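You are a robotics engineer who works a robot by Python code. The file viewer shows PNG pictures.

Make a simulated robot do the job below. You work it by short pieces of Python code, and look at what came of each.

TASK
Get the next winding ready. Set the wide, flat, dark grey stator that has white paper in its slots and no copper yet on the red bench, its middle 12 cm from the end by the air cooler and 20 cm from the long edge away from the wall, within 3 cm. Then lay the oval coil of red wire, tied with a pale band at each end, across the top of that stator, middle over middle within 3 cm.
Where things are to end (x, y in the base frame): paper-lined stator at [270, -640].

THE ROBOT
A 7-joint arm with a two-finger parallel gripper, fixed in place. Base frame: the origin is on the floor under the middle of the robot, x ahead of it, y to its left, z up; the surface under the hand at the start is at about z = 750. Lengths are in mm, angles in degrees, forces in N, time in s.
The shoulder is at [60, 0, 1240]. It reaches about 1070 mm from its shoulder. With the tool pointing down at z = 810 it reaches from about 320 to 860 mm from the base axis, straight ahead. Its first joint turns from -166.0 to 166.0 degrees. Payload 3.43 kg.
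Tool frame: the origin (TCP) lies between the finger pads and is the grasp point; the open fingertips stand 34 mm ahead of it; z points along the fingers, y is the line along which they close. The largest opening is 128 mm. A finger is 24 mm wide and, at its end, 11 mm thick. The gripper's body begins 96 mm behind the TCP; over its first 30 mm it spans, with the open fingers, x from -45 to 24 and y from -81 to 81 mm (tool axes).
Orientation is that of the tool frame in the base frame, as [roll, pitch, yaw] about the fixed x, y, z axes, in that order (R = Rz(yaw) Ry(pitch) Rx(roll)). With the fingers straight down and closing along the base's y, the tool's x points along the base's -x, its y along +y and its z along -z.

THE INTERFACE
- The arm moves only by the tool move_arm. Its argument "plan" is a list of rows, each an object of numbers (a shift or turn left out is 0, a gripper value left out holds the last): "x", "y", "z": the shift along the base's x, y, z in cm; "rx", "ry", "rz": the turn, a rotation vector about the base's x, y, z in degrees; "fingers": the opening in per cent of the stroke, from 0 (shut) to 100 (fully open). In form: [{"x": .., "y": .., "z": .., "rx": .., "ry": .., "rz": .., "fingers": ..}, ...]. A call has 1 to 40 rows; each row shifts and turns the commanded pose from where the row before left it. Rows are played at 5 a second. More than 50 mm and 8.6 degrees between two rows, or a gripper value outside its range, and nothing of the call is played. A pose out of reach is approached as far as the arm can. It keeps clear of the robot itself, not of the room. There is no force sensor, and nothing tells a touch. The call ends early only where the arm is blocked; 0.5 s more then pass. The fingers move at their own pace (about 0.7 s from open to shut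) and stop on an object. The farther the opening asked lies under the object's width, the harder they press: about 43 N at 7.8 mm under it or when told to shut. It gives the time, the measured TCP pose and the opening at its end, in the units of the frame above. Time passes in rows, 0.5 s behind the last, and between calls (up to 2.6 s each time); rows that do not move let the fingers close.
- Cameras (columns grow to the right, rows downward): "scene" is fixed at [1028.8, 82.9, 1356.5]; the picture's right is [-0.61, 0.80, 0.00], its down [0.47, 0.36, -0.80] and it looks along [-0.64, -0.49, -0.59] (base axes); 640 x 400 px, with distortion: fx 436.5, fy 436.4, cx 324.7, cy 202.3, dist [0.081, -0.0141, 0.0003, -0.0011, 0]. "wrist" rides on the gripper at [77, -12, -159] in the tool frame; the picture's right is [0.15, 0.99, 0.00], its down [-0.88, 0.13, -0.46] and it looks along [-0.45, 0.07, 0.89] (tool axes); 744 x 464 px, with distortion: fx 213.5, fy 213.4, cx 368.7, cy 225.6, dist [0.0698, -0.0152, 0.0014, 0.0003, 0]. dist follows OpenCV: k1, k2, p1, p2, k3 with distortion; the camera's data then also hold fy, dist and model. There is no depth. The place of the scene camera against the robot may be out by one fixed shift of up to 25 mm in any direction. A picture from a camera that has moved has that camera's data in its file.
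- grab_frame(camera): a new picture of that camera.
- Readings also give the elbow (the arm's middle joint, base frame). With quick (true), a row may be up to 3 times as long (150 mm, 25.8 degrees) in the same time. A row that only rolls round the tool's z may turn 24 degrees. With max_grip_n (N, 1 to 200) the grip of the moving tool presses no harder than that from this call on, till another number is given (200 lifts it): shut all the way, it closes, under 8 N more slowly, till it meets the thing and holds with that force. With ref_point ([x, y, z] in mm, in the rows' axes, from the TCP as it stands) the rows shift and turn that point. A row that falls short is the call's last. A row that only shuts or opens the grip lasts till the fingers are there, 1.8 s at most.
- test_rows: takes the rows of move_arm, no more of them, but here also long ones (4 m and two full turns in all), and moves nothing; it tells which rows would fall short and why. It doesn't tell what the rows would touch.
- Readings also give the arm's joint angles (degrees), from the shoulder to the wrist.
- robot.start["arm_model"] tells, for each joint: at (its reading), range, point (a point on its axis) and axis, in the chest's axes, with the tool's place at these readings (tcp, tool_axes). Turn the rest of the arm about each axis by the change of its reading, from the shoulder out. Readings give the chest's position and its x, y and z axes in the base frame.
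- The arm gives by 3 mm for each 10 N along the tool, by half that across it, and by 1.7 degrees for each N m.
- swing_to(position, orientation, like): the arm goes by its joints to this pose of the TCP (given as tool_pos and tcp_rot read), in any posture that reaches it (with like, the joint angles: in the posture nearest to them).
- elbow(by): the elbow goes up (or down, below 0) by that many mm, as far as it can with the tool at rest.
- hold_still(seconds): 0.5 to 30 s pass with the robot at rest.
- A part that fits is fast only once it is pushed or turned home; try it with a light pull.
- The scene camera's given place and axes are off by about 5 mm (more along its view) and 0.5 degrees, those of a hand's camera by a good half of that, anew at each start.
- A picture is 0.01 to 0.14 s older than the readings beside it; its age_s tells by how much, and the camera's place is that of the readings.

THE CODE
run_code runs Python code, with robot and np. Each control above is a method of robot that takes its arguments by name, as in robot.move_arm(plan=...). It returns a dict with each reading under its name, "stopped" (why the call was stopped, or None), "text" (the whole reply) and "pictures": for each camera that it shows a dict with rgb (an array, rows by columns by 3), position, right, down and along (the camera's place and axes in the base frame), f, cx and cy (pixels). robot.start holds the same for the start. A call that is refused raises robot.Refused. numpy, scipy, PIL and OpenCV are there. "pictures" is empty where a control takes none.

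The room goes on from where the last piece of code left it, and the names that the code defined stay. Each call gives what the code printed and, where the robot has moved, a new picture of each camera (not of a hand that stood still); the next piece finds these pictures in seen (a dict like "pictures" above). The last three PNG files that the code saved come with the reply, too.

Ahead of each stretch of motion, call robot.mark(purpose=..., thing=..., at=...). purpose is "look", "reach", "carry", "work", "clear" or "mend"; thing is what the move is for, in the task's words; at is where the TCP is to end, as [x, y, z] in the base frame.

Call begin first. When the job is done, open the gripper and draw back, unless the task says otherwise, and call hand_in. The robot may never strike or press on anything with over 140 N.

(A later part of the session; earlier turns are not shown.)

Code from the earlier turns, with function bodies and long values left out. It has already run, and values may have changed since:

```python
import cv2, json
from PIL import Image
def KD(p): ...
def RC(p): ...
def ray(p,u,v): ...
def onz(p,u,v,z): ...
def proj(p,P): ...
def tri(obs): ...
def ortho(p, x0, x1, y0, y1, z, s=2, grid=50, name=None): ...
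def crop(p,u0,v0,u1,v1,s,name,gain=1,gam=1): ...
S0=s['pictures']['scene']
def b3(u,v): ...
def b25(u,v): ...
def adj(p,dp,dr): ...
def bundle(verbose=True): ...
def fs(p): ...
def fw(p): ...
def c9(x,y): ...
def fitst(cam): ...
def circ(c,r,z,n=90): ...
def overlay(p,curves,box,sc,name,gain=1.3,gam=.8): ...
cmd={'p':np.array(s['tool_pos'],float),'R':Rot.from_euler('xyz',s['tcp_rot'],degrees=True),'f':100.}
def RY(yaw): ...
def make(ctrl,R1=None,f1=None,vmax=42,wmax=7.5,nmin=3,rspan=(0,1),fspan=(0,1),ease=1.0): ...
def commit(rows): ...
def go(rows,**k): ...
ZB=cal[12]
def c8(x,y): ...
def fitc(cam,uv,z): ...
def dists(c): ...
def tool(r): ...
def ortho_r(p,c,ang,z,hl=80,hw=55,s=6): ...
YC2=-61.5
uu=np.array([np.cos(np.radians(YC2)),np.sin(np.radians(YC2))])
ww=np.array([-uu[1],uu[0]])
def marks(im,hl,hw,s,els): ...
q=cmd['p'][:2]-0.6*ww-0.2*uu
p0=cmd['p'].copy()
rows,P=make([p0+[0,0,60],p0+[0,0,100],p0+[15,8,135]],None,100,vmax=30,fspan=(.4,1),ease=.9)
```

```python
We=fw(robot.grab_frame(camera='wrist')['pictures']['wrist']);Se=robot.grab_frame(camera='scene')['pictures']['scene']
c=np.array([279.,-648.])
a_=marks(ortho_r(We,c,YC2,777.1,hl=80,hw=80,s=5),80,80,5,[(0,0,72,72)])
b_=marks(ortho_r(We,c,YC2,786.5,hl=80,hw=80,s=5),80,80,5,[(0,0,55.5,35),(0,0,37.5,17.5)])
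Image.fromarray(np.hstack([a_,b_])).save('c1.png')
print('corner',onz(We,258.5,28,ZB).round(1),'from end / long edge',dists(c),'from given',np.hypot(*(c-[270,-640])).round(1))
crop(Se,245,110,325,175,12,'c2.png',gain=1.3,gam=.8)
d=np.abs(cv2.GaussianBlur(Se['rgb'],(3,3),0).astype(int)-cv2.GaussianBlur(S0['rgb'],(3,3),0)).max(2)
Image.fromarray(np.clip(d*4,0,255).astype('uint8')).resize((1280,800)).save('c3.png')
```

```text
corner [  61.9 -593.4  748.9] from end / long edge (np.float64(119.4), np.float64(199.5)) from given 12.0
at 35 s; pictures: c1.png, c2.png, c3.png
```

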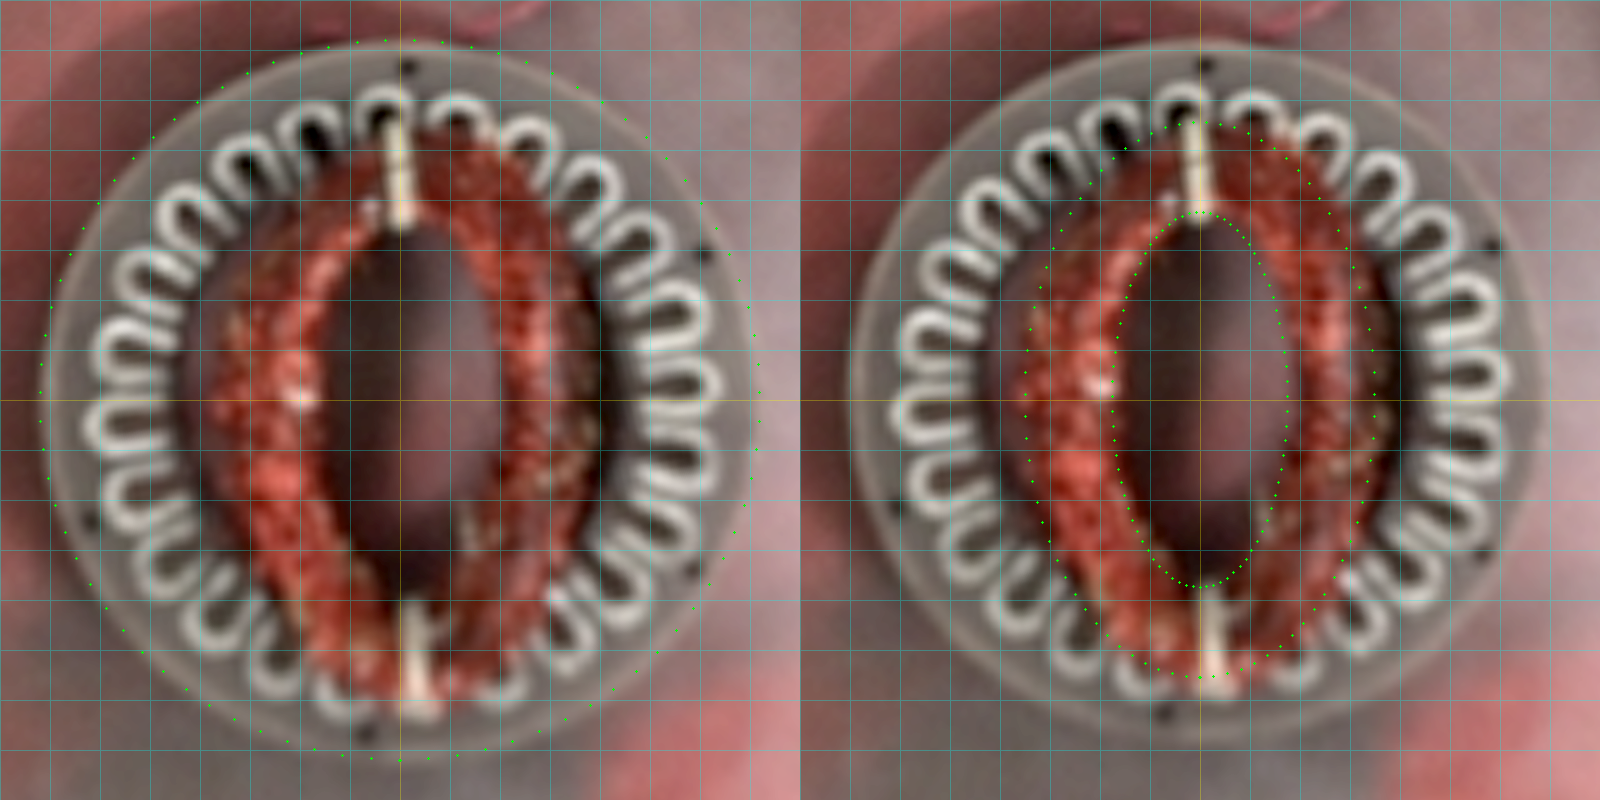

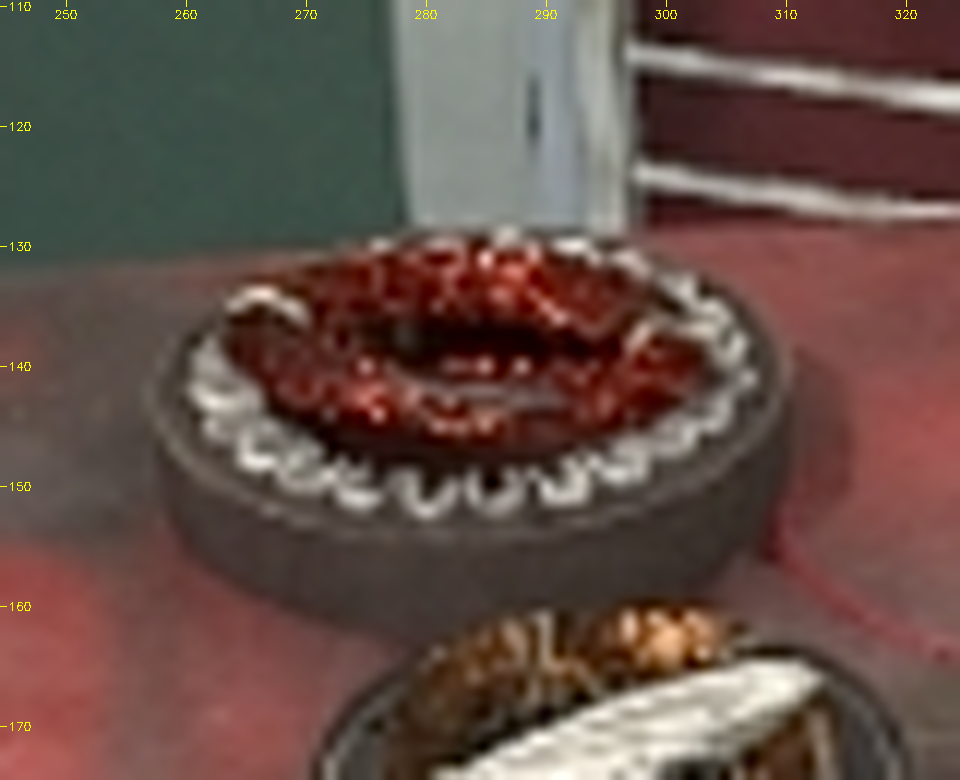

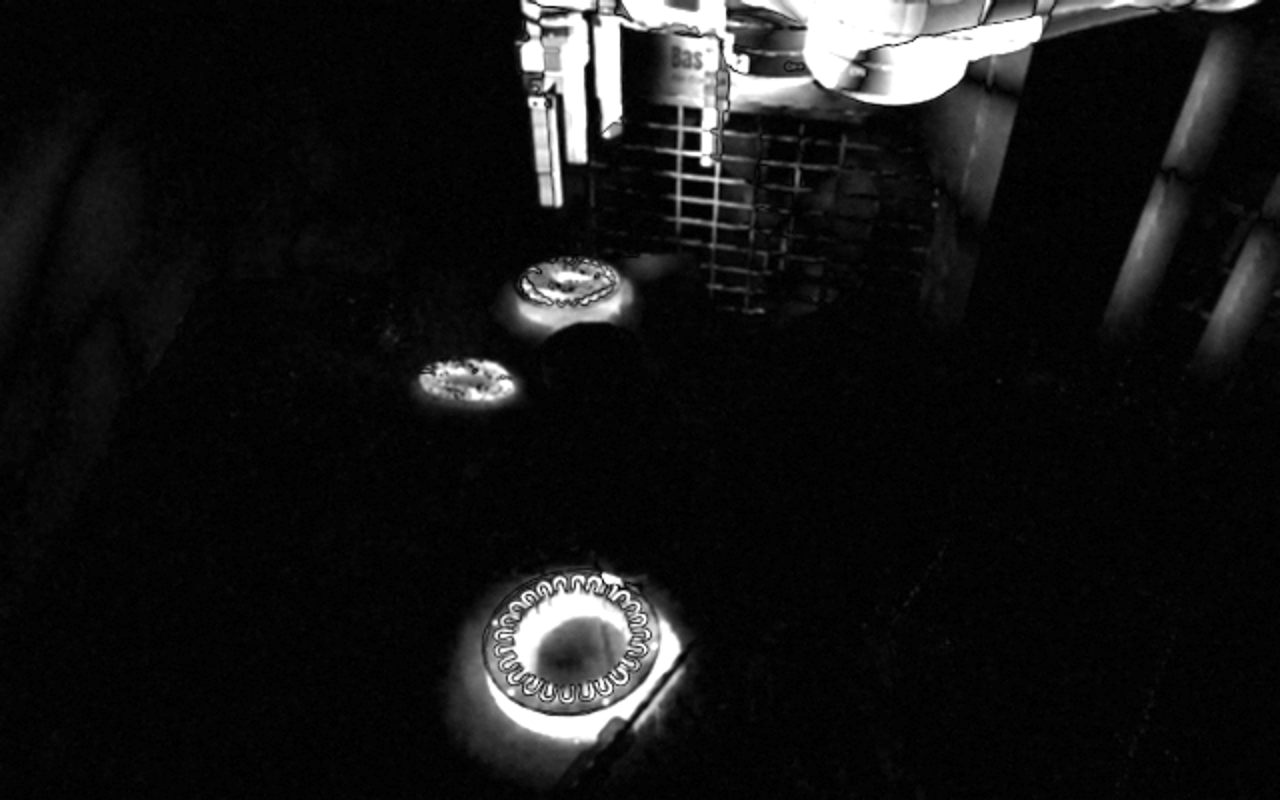

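Request:
hand_in()

```text
Handed in.
```

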